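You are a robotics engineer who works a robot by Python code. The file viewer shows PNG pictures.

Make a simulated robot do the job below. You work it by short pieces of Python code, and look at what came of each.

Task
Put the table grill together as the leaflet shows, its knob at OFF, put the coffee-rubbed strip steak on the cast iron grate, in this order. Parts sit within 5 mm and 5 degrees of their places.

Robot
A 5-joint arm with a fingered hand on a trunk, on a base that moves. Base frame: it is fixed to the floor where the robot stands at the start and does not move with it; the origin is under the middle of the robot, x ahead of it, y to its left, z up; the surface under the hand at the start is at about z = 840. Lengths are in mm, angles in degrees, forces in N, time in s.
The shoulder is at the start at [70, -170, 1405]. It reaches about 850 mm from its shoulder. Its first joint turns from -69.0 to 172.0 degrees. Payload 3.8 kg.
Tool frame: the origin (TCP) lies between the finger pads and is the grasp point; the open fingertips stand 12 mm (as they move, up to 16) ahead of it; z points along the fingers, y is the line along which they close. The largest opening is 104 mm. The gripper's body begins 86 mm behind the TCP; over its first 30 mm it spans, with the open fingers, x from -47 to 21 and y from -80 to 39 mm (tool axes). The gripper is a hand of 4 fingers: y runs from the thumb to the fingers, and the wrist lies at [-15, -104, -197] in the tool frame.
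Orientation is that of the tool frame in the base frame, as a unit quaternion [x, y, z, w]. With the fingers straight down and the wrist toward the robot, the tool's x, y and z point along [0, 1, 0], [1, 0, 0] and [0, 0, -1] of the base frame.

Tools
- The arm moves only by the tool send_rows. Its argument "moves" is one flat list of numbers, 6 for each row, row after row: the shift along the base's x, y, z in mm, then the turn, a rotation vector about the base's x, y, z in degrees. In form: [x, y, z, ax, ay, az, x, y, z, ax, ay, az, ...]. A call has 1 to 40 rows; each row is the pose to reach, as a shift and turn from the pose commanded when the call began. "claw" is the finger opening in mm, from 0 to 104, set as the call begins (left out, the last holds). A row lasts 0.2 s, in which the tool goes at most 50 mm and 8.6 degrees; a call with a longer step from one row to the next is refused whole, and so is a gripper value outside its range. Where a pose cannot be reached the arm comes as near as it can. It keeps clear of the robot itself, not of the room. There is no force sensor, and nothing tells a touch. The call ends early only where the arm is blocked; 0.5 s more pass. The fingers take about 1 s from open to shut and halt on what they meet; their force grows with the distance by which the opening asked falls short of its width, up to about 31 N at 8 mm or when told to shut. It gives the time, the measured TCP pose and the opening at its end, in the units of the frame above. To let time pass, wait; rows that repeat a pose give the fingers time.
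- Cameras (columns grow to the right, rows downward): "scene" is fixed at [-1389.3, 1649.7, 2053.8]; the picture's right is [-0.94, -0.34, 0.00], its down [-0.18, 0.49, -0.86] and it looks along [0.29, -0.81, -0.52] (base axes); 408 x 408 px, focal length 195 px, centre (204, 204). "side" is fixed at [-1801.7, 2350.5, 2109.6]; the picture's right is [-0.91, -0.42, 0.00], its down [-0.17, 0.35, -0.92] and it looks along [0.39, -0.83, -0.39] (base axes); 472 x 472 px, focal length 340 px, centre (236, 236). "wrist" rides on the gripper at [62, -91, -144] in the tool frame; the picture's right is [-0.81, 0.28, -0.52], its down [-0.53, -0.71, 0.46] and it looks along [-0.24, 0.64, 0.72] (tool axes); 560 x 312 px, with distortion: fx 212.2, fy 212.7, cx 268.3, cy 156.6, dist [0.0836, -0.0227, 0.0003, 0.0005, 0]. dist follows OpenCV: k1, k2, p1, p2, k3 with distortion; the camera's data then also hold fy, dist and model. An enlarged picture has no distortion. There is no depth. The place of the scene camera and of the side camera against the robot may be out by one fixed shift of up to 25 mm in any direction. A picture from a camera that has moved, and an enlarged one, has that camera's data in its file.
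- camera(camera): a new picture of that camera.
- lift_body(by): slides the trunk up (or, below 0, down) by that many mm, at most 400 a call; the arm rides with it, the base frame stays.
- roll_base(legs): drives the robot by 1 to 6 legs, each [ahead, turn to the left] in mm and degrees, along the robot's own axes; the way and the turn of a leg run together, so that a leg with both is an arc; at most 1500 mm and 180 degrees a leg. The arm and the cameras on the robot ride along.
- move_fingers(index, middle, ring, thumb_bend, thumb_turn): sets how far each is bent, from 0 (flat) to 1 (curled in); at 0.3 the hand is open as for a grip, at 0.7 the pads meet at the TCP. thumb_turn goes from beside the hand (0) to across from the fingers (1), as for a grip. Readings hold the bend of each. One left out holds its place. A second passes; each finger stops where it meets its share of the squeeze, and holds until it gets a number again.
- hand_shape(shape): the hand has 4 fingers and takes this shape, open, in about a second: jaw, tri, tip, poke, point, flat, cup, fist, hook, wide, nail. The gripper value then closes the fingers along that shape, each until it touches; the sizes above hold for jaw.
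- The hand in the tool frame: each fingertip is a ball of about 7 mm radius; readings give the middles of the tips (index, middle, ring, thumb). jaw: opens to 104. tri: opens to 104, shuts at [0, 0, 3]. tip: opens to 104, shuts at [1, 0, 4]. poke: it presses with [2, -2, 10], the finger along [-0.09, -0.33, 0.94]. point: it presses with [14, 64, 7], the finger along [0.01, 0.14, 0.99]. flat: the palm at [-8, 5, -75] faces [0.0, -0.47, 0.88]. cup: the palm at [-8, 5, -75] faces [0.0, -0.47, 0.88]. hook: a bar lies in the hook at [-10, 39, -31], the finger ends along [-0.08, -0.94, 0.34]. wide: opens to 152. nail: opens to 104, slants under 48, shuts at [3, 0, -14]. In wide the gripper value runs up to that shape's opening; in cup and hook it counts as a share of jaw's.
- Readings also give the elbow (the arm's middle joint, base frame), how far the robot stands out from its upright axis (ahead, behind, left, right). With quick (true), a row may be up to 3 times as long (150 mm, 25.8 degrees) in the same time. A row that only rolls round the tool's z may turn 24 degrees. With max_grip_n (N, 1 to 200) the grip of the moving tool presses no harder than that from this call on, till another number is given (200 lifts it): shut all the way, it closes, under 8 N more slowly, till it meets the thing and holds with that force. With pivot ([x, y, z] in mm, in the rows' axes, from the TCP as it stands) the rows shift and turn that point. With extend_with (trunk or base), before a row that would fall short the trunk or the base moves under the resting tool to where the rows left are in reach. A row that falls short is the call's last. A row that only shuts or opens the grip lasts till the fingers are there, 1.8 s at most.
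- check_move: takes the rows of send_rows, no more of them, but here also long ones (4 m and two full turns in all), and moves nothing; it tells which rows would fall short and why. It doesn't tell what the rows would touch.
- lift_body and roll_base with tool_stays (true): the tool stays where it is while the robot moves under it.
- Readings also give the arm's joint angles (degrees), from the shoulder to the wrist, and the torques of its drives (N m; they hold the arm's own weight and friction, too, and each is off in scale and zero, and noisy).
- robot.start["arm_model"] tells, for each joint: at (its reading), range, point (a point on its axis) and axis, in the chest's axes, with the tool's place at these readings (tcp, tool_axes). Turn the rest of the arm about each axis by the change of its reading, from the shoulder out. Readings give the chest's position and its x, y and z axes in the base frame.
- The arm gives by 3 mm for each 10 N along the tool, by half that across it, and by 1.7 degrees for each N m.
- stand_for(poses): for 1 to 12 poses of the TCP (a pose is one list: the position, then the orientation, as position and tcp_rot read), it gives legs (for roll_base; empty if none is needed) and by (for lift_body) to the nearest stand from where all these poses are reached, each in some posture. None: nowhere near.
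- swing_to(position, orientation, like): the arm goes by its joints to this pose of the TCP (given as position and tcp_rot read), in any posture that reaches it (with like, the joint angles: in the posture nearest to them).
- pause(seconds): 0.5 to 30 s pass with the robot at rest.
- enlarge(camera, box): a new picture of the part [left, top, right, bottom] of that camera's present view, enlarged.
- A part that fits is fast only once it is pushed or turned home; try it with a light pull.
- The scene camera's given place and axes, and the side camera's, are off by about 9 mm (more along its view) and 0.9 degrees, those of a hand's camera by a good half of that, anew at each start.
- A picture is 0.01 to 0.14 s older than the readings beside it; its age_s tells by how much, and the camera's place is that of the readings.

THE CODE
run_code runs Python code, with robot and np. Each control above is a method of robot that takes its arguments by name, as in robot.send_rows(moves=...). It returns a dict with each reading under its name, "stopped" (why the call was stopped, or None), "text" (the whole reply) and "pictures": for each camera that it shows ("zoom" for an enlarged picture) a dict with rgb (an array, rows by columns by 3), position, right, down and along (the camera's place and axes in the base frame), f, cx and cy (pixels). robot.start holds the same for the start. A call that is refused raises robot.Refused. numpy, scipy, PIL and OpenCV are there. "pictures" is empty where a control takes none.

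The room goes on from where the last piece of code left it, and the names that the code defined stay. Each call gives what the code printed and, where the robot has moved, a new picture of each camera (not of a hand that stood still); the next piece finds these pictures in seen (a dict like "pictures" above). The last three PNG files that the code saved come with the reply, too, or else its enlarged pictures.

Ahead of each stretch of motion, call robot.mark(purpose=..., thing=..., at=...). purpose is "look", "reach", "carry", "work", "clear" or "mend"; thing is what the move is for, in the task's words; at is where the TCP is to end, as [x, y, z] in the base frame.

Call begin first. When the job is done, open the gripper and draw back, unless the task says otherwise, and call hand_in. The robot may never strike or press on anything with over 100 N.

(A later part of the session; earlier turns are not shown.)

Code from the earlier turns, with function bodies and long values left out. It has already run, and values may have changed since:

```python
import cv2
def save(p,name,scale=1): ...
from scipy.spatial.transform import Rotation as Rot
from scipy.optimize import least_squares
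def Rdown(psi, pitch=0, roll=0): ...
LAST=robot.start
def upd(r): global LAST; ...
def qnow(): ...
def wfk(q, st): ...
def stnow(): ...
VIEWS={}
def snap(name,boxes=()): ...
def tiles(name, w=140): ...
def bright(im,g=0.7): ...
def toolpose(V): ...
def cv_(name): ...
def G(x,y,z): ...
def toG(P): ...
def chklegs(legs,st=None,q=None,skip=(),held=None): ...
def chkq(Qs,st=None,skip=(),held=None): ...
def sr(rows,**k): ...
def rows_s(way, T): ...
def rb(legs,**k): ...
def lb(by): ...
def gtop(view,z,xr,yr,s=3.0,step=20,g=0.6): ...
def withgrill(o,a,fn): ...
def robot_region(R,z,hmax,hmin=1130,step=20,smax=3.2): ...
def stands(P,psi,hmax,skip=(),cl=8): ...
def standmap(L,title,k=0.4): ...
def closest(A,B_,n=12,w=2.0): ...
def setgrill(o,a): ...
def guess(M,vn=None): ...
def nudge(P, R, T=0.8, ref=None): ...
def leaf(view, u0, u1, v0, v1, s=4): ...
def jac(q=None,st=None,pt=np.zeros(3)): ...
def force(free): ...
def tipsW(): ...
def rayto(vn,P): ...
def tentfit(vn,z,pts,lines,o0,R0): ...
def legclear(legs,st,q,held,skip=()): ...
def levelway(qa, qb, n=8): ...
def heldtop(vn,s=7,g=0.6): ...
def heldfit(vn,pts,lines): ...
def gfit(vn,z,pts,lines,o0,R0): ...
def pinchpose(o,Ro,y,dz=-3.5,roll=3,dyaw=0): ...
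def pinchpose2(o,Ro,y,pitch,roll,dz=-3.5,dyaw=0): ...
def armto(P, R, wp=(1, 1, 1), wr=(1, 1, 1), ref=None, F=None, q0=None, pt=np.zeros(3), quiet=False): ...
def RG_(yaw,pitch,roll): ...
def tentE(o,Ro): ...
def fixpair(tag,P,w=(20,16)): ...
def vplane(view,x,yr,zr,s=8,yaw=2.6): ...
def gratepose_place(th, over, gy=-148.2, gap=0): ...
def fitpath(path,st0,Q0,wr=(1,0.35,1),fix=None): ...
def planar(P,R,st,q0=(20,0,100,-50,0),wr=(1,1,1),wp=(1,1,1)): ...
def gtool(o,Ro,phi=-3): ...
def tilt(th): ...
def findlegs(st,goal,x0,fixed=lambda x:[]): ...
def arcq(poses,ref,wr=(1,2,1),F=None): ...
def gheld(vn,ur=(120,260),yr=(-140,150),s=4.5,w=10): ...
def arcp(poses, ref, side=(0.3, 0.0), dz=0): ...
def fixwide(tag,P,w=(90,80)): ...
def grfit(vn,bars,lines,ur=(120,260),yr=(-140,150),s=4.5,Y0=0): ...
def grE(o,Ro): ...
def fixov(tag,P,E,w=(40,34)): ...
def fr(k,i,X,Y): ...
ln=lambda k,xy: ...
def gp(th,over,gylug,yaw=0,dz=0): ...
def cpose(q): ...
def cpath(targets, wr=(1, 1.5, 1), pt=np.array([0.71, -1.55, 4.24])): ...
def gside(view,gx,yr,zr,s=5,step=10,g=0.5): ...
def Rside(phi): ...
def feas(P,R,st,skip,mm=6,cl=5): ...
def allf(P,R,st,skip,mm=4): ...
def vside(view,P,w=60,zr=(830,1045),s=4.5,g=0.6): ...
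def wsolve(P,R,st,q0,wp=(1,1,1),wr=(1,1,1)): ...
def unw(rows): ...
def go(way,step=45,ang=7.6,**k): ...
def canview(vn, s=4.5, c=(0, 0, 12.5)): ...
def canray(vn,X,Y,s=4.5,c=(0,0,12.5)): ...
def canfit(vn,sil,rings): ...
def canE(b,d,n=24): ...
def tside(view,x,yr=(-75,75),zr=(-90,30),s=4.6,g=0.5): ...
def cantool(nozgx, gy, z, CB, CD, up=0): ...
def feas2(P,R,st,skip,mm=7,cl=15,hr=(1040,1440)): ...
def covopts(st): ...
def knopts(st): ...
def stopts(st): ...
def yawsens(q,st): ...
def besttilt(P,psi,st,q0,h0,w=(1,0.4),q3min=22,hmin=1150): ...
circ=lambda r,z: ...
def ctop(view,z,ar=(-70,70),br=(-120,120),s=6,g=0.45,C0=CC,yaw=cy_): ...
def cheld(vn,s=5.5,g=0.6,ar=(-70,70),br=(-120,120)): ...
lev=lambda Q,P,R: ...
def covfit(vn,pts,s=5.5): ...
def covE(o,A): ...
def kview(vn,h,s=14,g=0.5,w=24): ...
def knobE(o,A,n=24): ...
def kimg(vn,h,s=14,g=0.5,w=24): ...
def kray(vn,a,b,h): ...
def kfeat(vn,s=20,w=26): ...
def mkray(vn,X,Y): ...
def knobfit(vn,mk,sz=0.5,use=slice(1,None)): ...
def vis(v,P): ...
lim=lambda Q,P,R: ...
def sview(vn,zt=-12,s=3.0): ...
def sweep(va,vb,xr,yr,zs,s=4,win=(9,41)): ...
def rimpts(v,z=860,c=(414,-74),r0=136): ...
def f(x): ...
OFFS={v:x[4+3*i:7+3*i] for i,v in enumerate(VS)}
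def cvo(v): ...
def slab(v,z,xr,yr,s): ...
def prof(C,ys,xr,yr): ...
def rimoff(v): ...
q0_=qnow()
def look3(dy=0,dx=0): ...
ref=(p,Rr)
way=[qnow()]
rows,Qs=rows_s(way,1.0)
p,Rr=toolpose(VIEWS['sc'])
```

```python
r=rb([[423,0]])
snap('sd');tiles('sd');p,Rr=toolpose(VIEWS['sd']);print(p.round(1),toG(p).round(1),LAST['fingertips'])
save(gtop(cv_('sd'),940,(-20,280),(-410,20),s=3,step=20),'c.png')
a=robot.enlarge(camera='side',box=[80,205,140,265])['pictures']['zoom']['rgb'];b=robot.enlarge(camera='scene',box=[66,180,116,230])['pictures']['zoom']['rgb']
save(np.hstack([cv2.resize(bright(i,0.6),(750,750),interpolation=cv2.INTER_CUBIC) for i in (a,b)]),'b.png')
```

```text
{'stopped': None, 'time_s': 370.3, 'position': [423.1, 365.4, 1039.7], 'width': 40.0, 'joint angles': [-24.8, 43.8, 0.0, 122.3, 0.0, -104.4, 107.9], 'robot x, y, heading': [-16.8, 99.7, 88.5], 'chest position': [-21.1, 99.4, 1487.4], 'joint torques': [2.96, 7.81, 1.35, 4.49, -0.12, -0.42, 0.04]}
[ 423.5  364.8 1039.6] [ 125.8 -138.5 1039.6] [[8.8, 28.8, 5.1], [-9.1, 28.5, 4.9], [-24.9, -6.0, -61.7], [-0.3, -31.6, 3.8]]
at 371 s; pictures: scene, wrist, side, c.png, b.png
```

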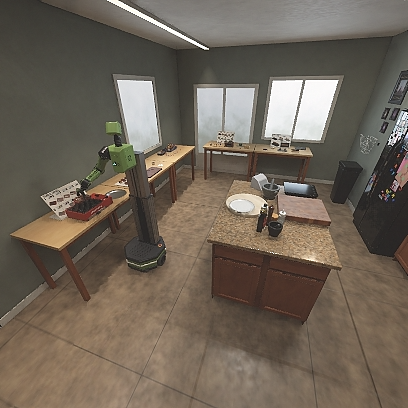

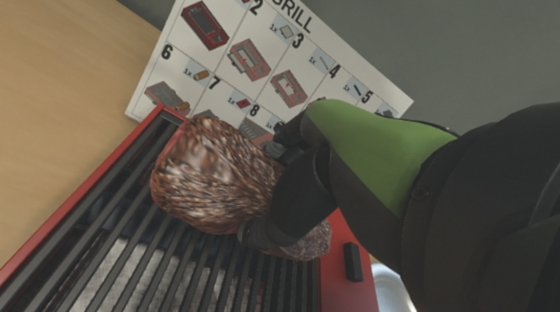

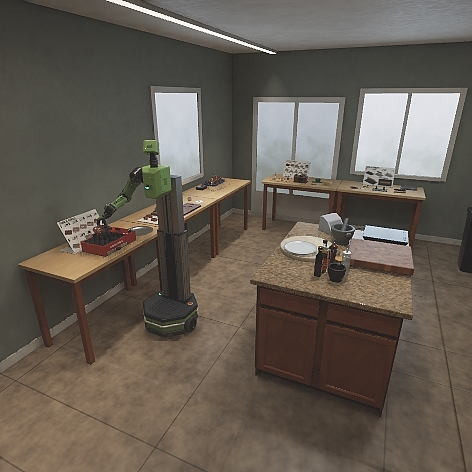

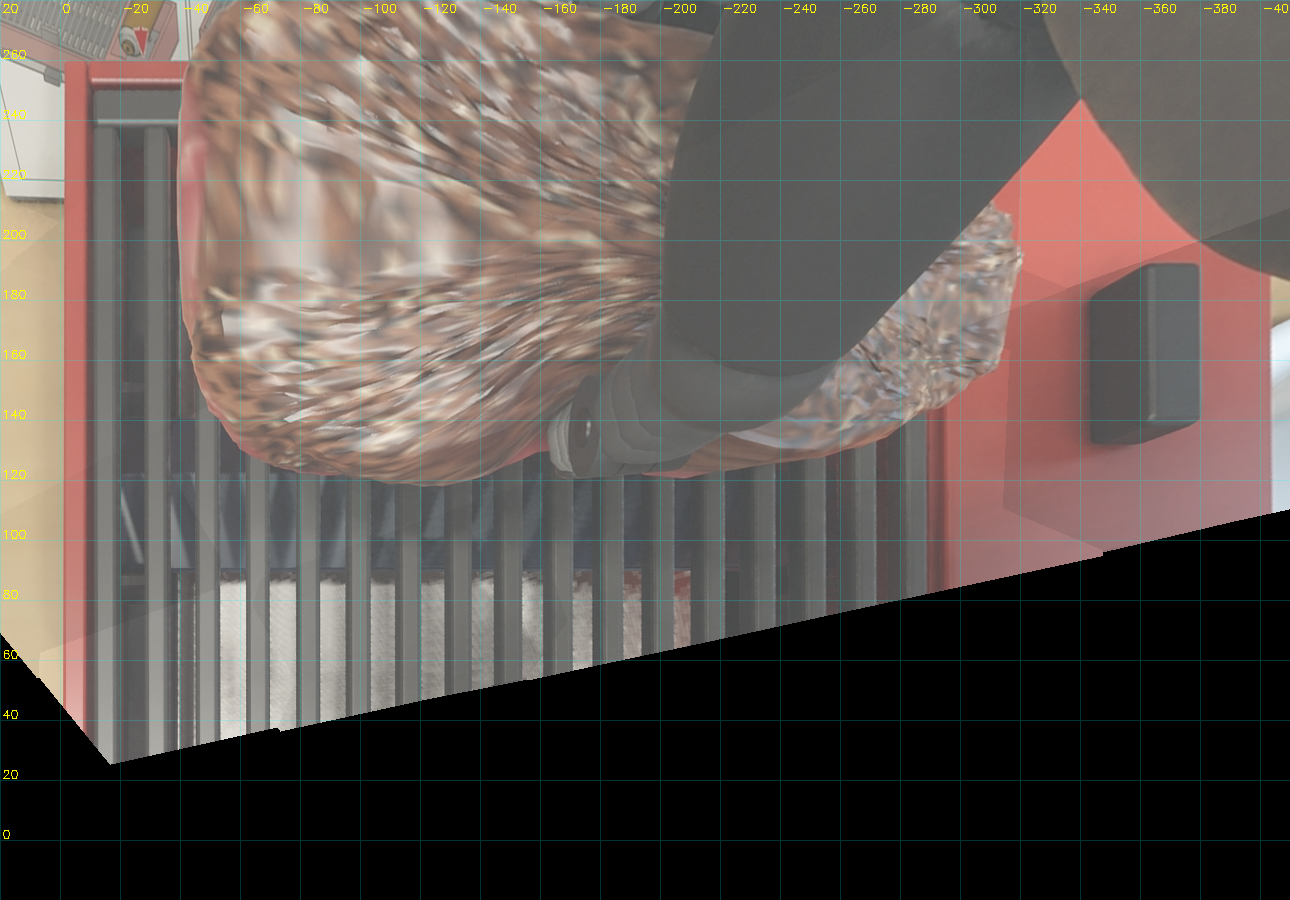

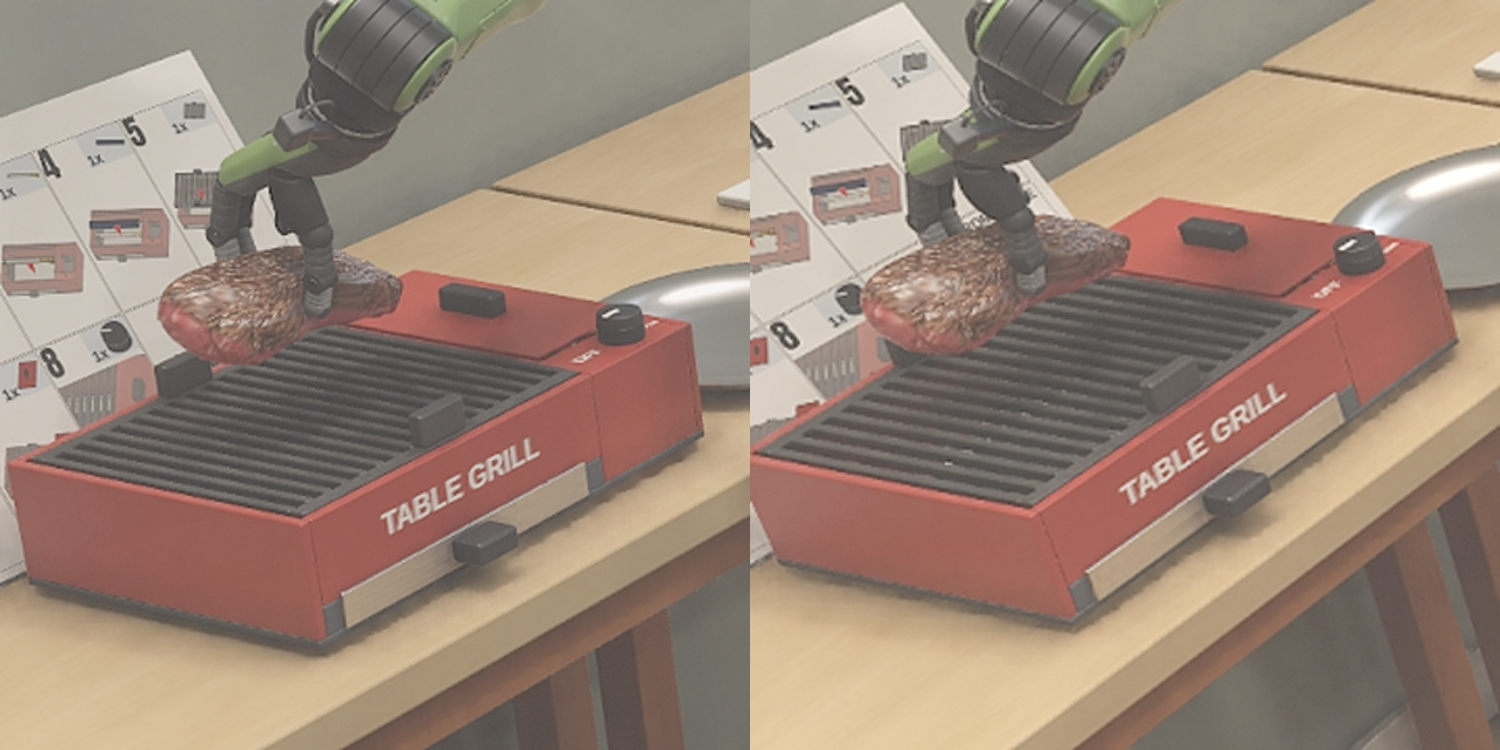

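```python
ref=(p,Rr);way=[qnow()]
for z,gx,gy in ((1015,127,-143),(995,128,-146),(976,129,-142),(959,129,-138)):
    way.append(armto(G(gx,gy,z),Rdown(-2,4-(1040-z)/13,0),wp=(3,3,3),wr=(2,0.3,1),F=np.eye(3),ref=ref,q0=way[-1]))
WAYP=way
rows,Qs=rows_s(way,2.0);chkq(Qs,skip=('grate',))
r=sr(unw(rows))
snap('se');tiles('se');p,Rr=toolpose(VIEWS['se']);print(p.round(1),toG(p).round(1),(np.array(LAST['fingertips'],float)@Rr.T+p).round(1))
def look4():
    a=robot.enlarge(camera='side',box=[86,220,126,260])['pictures']['zoom']['rgb'];b=robot.enlarge(camera='scene',box=[70,188,104,222])['pictures']['zoom']['rgb']
    save(np.hstack([cv2.resize(bright(i,0.6),(750,750),interpolation=cv2.INTER_CUBIC) for i in (a,b)]),'b.png')
look4()
```

```text
q [-25.8  42.4 118.6 -99.3 107.4] err [-0.   0.  -0.  -0.  -0.4  0. ]
q [-26.1  41.  115.3 -95.3 107.1] err [-0.   0.  -0.   0.  -0.6  0. ]
q [-24.8  39.1 111.3 -91.9 105.7] err [-0.   0.  -0.   0.  -0.5  0. ]
q [-23.4  37.4 107.6 -88.9 104.3] err [-0.   0.  -0.   0.  -0.4  0. ]
n 10 arm (75.9, 'lug1') tips/held (66.2, 'lug1') self 110 margin 10.8 end [425.5 365.4 958.8]
{'stopped': None, 'time_s': 373.1, 'position': [424.2, 367.0, 959.0], 'width': 40.1, 'joint angles': [-23.3, 37.4, 0.0, 107.8, 0.0, -89.2, 104.3], 'robot x, y, heading': [-16.8, 99.7, 88.5], 'chest position': [-21.0, 100.8, 1487.7], 'joint torques': [2.58, 5.98, 1.58, 4.01, -0.15, -0.25, -0.03]}
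[425.  366.9 959.4] [ 127.3 -136.5  959.4] [[ 453.6  375.2  955.1]
 [ 452.2  357.7  955.2]
 [ 421.5  341.8 1023.6]
 [ 394.8  367.5  957.6]]
at 373 s; pictures: scene, wrist, side, b.png
```

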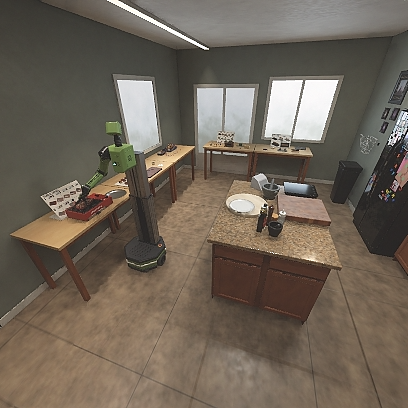

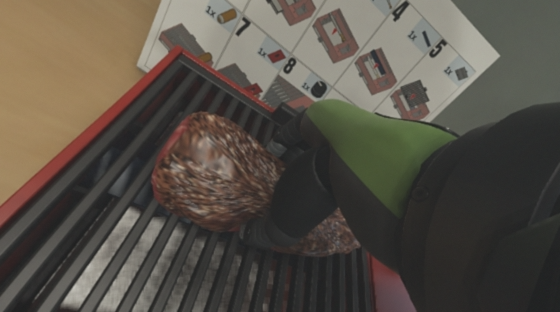

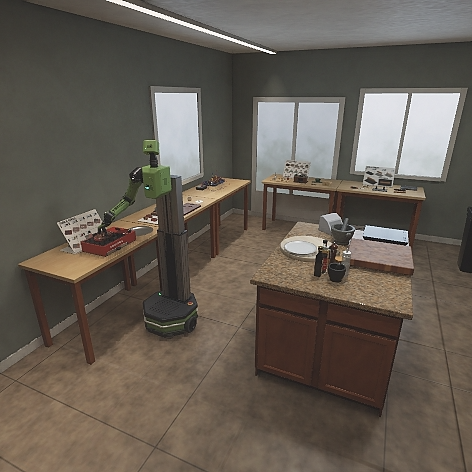

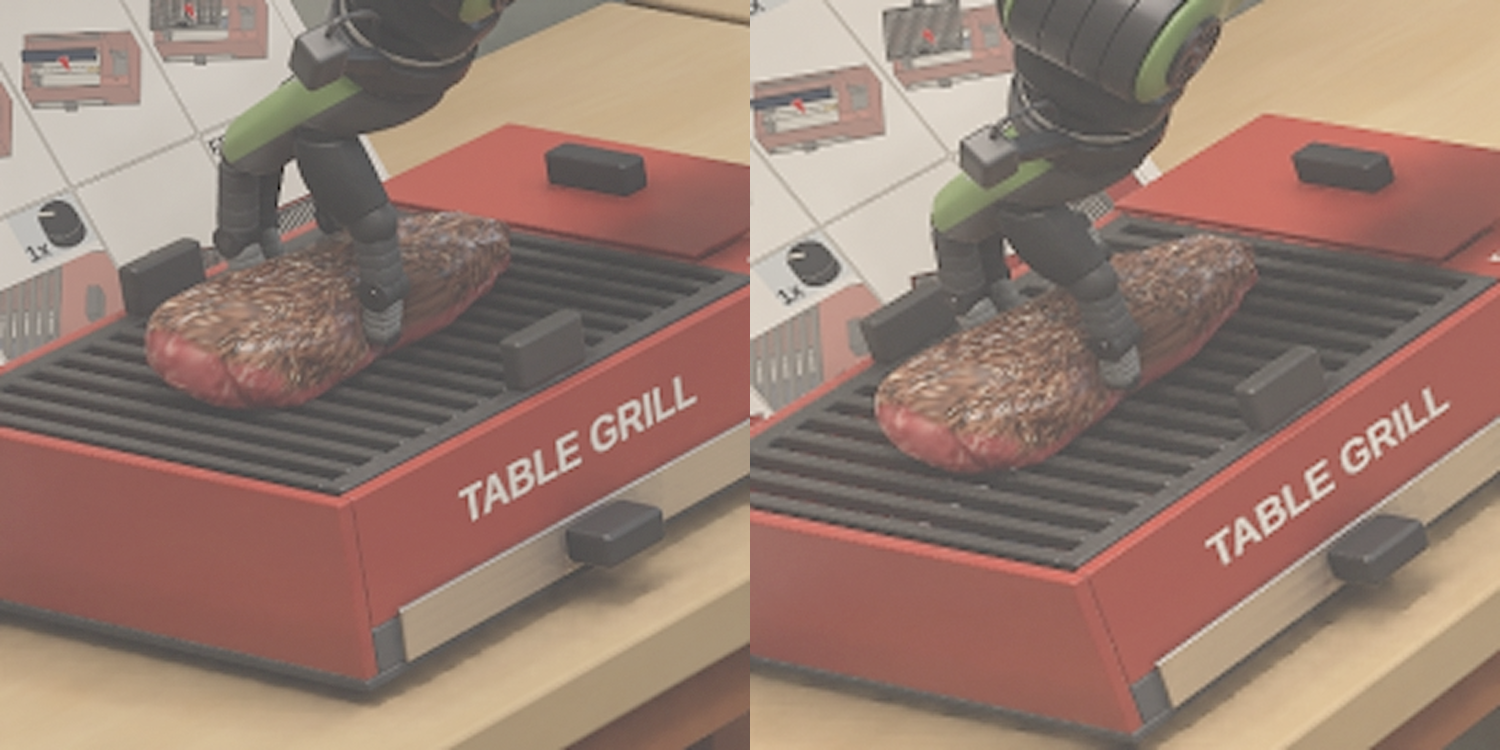

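```python
ref=(p,Rr);way=[qnow()]
for P_,pi,w in ((G(127,-137,985),0,1),(G(124,-137,1012),2,1),(G(85,-140,1065),6,0.3),(G(0,-150,1100),10,0.15)):
    way.append(armto(P_,Rdown(-2,pi,0),wp=(1,1,1),wr=(w*2,w*0.3,w),F=np.eye(3),ref=ref,q0=way[-1]))
rows,Qs=rows_s(way,2.2);chkq(Qs,skip=('grate',));print(np.abs(np.diff(rows,axis=0)).max(0).round(1))
print(robot.check_move(moves=[round(float(v),3) for v in np.ravel(unw(rows))])['text'][:300])
```

```text
q [-24.3  39.6 112.8 -93.8 105.5] err [-0.  0. -0.  0. -0.  0.]
q [-24.7  41.6 117.9 -99.1 106.4] err [ 0.  -0.   0.   0.   0.1  0. ]
q [ -23.5   41.1  130.6 -112.8  105.4] err [ 0.  -0.   0.   0.   4.3  0. ]
q [ -18.8   30.5  143.4 -127.6   99.3] err [ 0.  -0.   0.   0.  17.8  0.1]
n 11 arm (77.4, 'lug1') tips/held (67.3, 'lug1') self 95 margin -12.6 end [ 298.3  349.  1100.8]
[28.3  5.1 27.4  0.1  3.3  0.1]
would fall short: row 7, 8, 9, 10, 11 (row 7: joint 4 at its end (1 is at the shoulder); short by 12.0 mm and 1.0 degrees; no clear posture reaches the last pose from here; with extend_with the robot looks for a place from which the rows are in reach)
fingertips at the last pose, as now bent (base f
at 373 s; pictures: scene, wrist, side
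```

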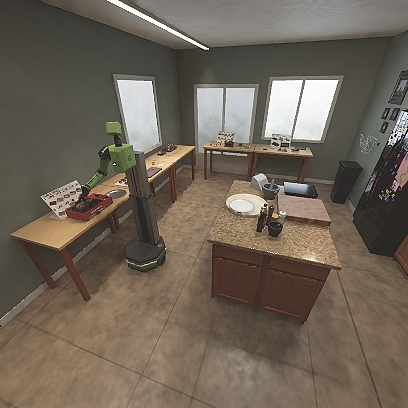

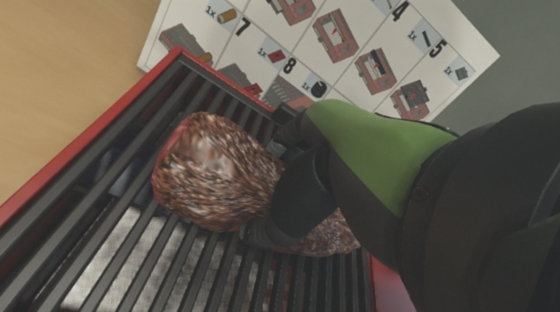

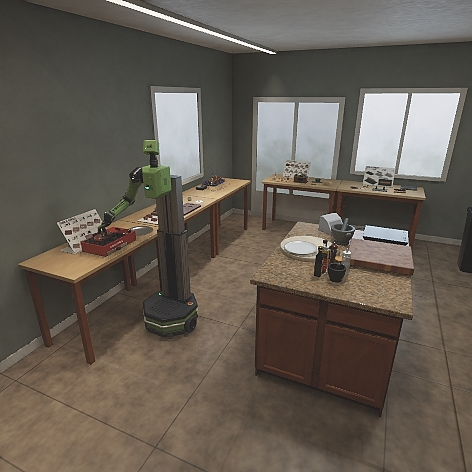

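```python
st=stnow()
def bnd(P_,Rw,q0,w=0.25):
    def e(q):
        pp,Rq=wfk(q,st);return np.r_[pp-P_,w*np.degrees(Rot.from_matrix(Rq@Rw.T).as_rotvec())]
    s=least_squares(e,np.clip(q0,[-60,-15,10,-104,-160],[160,140,134,104,160]),bounds=([-60,-15,10,-105,-160],[160,140,135,105,160]));pp,Rq=wfk(s.x,st)
    print(s.x.round(1),toG(pp).round(0),Rq[:,2].round(2));return s.x
way=way[:3]
way.append(bnd(G(105,-125,1060),Rdown(0,4,0),way[-1],1.0));way.append(bnd(G(60,-100,1120),Rdown(5,8,0),way[-1],1.0))
rows,Qs=rows_s(way,2.2);chkq(Qs,skip=('grate',));print(np.abs(np.diff(rows,axis=0)).max(0).round(1))
print(robot.check_move(moves=[round(float(v),3) for v in np.ravel(unw(rows))])['text'][:300])
```

```text
[ -25.1   44.3  127.8 -105.   106.1] [ 105. -125. 1060.] [ 0.06  0.04 -1.  ]
[ -21.2   43.6  135.  -105.    95. ] [  73.  -88. 1099.] [ 0.03  0.09 -1.  ]
n 11 arm (77.2, 'lug1') tips/held (67.3, 'lug1') self 110 margin 9.0 end [ 368.6  413.4 1099.2]
[16.3 14.  29.8  2.4  1.4  4.9]
every row is in reach
fingertips at the last pose, as now bent (base frame): [[396.0, 429.0, 1096.0], [399.0, 412.0, 1095.0], [370.0, 381.0, 1159.0], [342.0, 404.0, 1093.0]]
at 373 s; pictures: scene, wrist, side
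```

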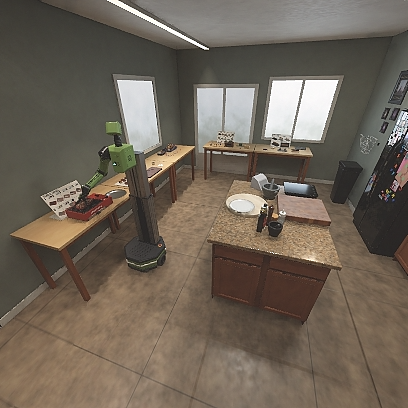

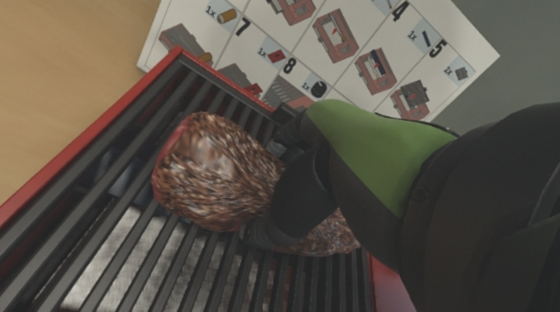

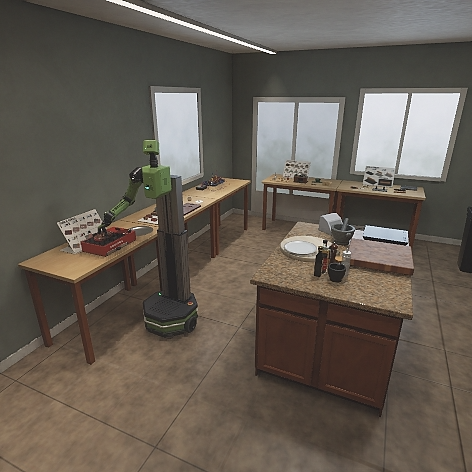

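```python
robot.mark(purpose='clear',thing='coffee-rubbed strip steak',at=[369,413,1099])
r=sr(unw(np.vstack([np.zeros((4,6)),rows])),claw=100)
snap('sf');tiles('sf')
save(gtop(cv_('sf'),940,(-20,280),(-410,20),s=3,step=20),'c.png')
a=robot.enlarge(camera='side',box=[78,208,142,272])['pictures']['zoom']['rgb'];b=robot.enlarge(camera='scene',box=[64,180,116,232])['pictures']['zoom']['rgb']
save(np.hstack([cv2.resize(bright(i,0.6),(850,850),interpolation=cv2.INTER_CUBIC) for i in (a,b)]),'b.png')
```

```text
{'stopped': None, 'time_s': 377.6, 'position': [370.5, 412.6, 1099.0], 'width': 94.8, 'joint angles': [-21.2, 43.6, 0.0, 134.9, 0.0, -105.0, 95.1], 'robot x, y, heading': [-16.8, 99.7, 88.5], 'chest position': [-21.2, 100.9, 1487.6], 'joint torques': [2.11, 6.16, 1.58, 4.02, -0.13, -0.12, 0.01]}
at 378 s; pictures: scene, wrist, side, c.png, b.png
```

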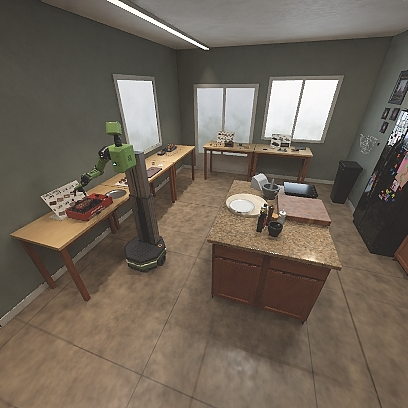

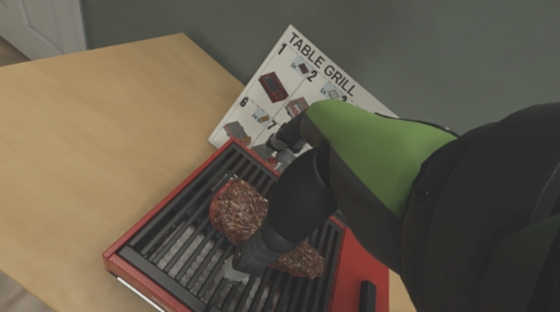

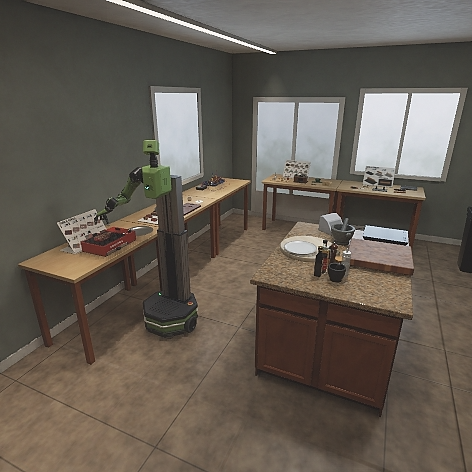

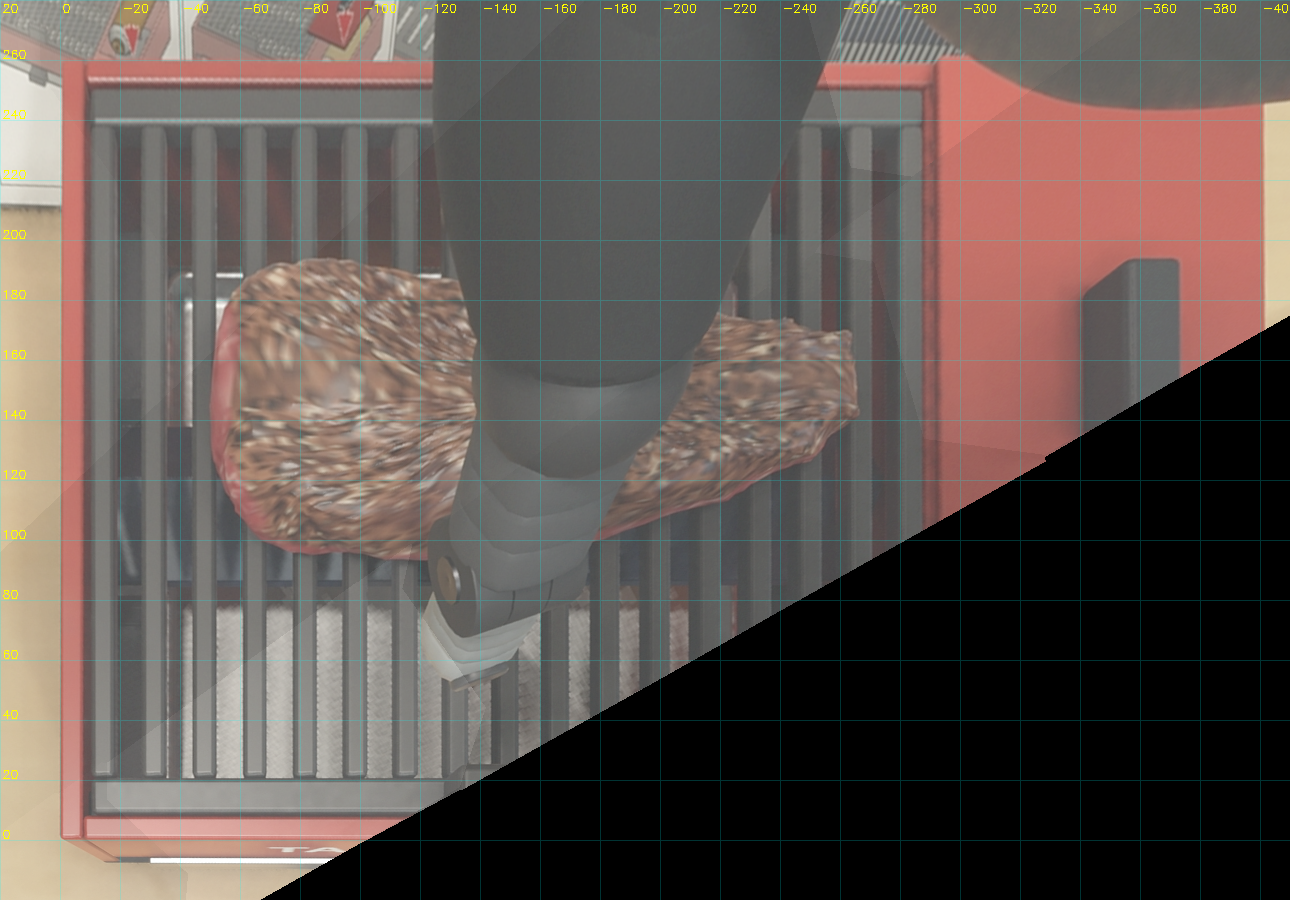

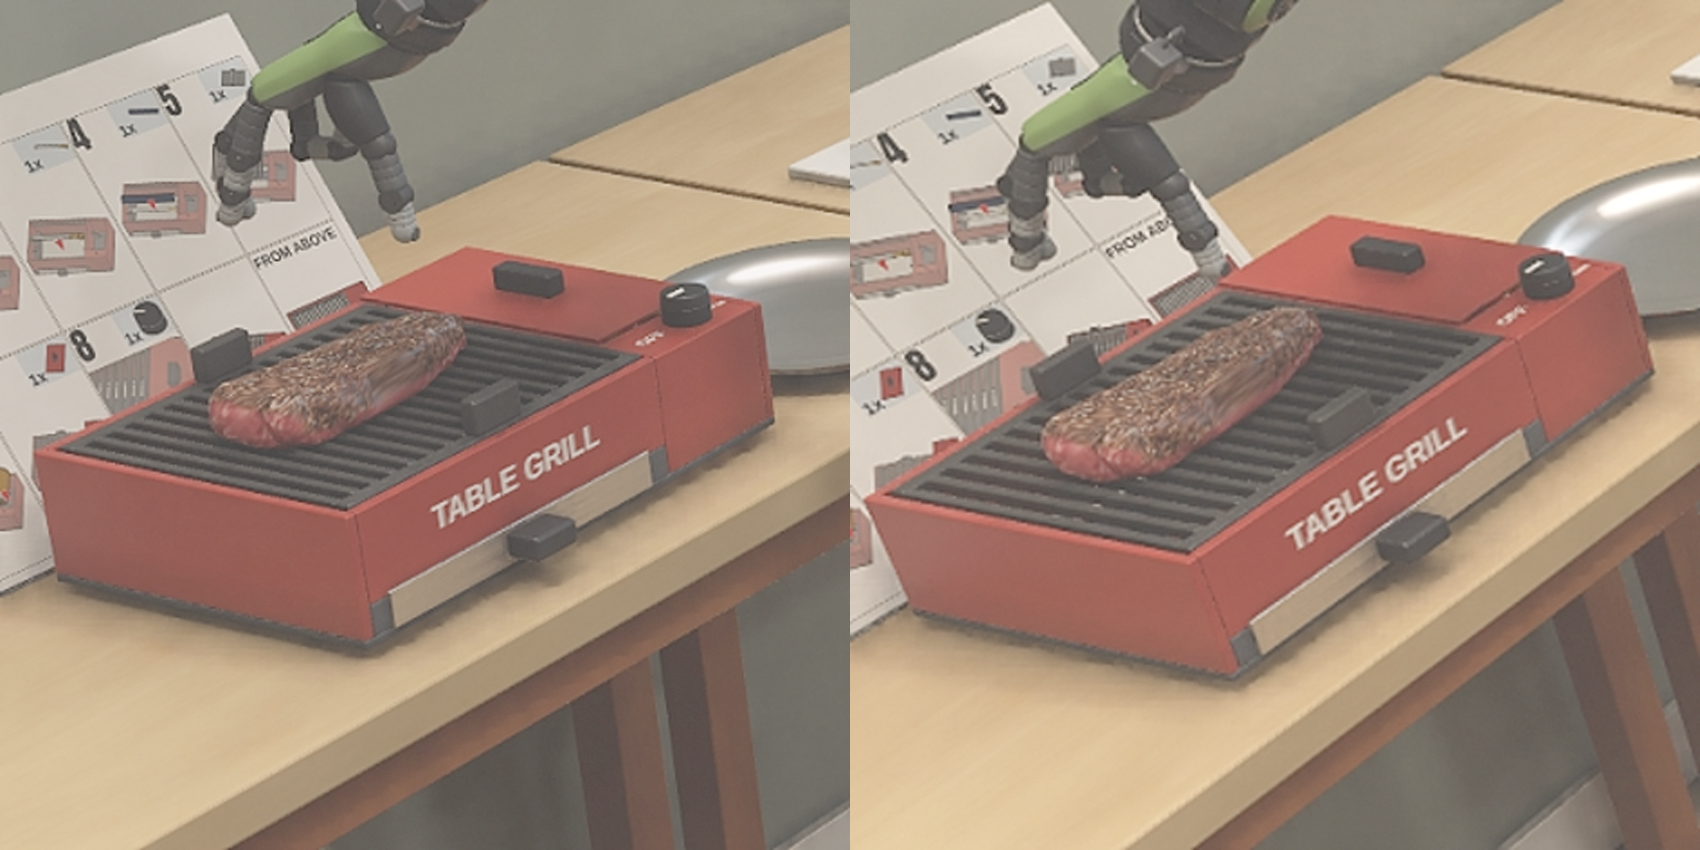

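```python
a=robot.enlarge(camera='side',box=[10,190,190,300])['pictures']['zoom']['rgb']
b=robot.enlarge(camera='side',box=[116,222,140,246])['pictures']['zoom']['rgb']
c=robot.enlarge(camera='side',box=[100,236,134,262])['pictures']['zoom']['rgb']
save(cv2.resize(bright(a,0.7),(1000,1000),interpolation=cv2.INTER_CUBIC),'a.png')
save(np.hstack([cv2.resize(bright(i,0.6),(750,750),interpolation=cv2.INTER_CUBIC) for i in (b,c)]),'b.png')
save(gtop(cv_('sf'),880,(-60,30),(-260,10),s=4,step=10),'c.png')
```

```text
at 378 s; pictures: a.png, b.png, c.png
```

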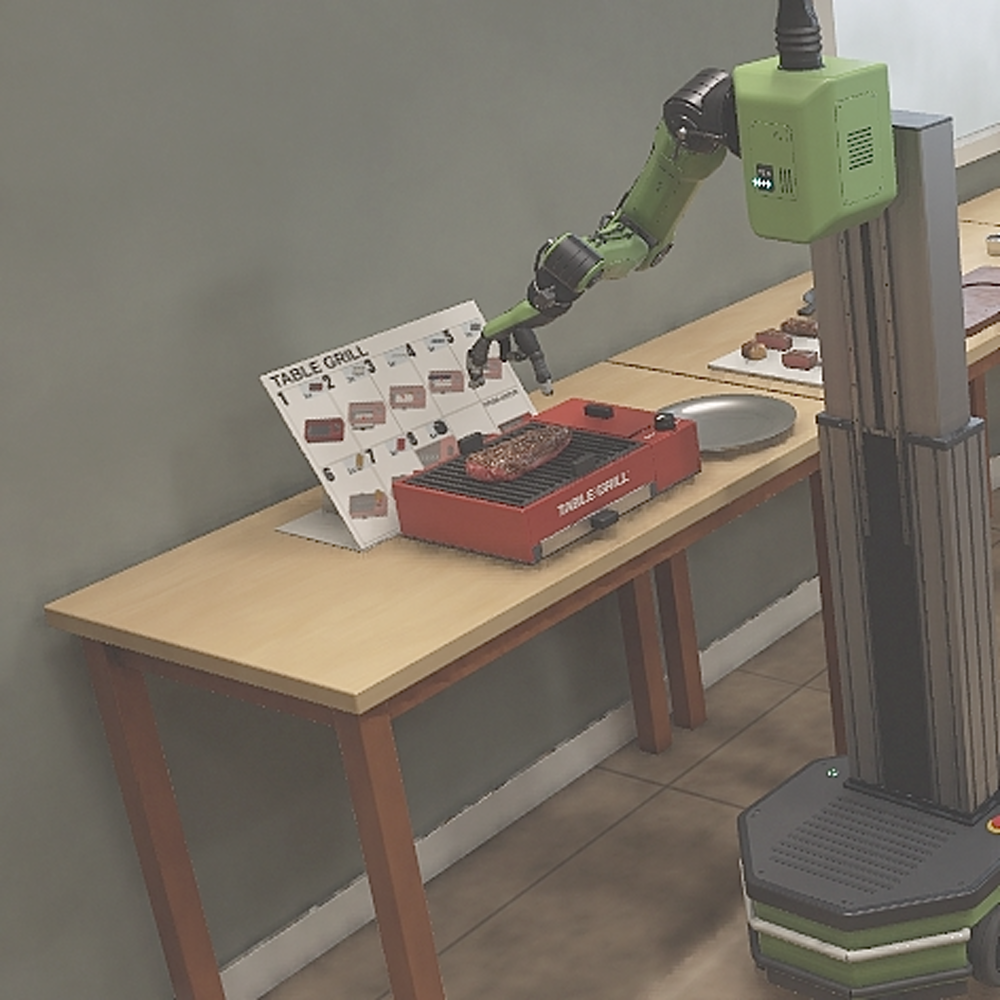

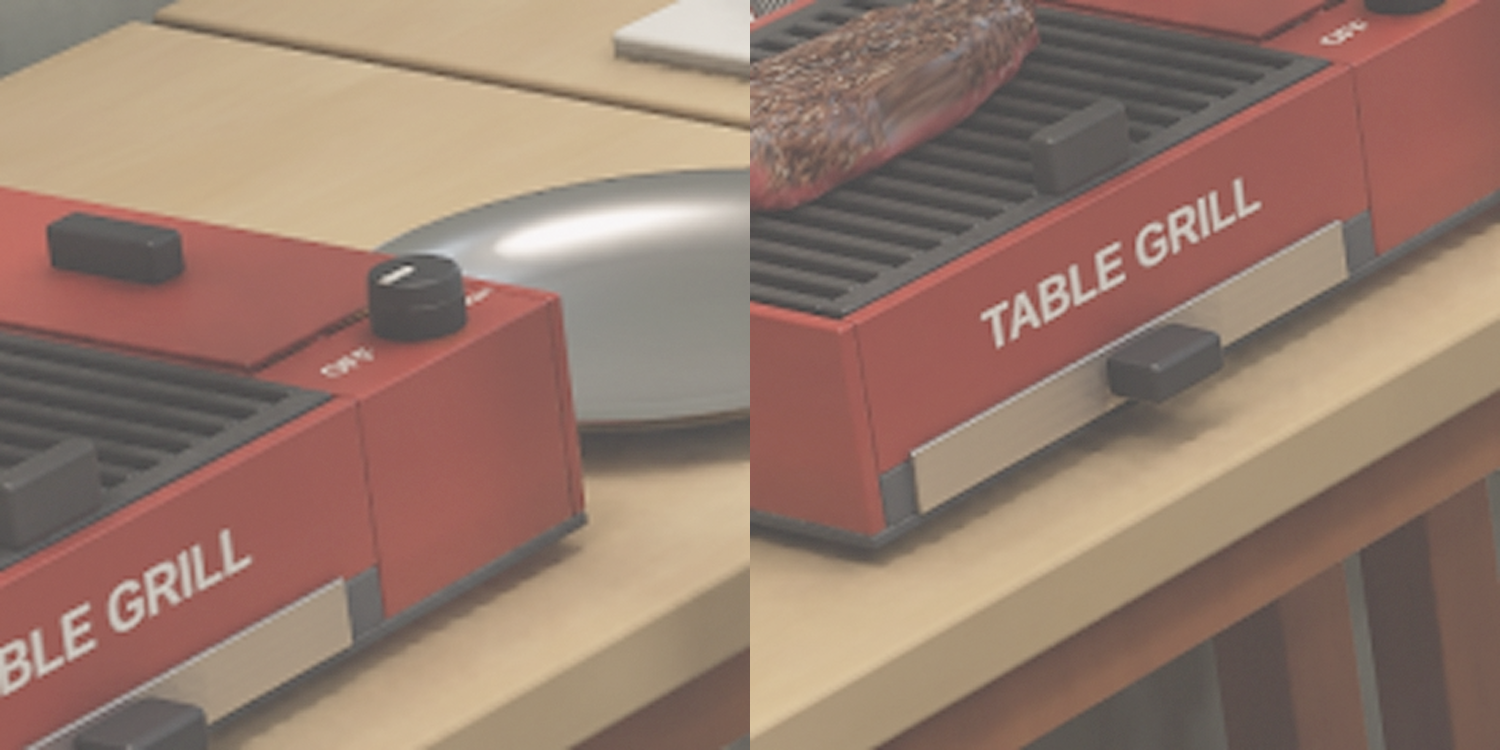

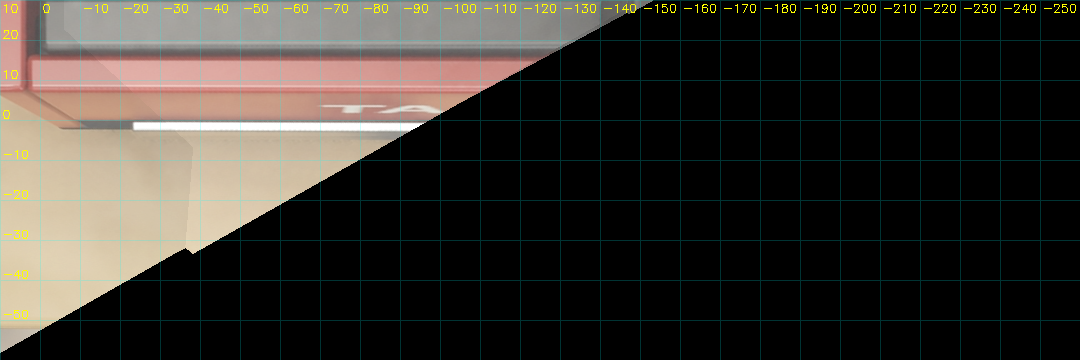

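Request:
hand_in()

```text
Handed in.
```

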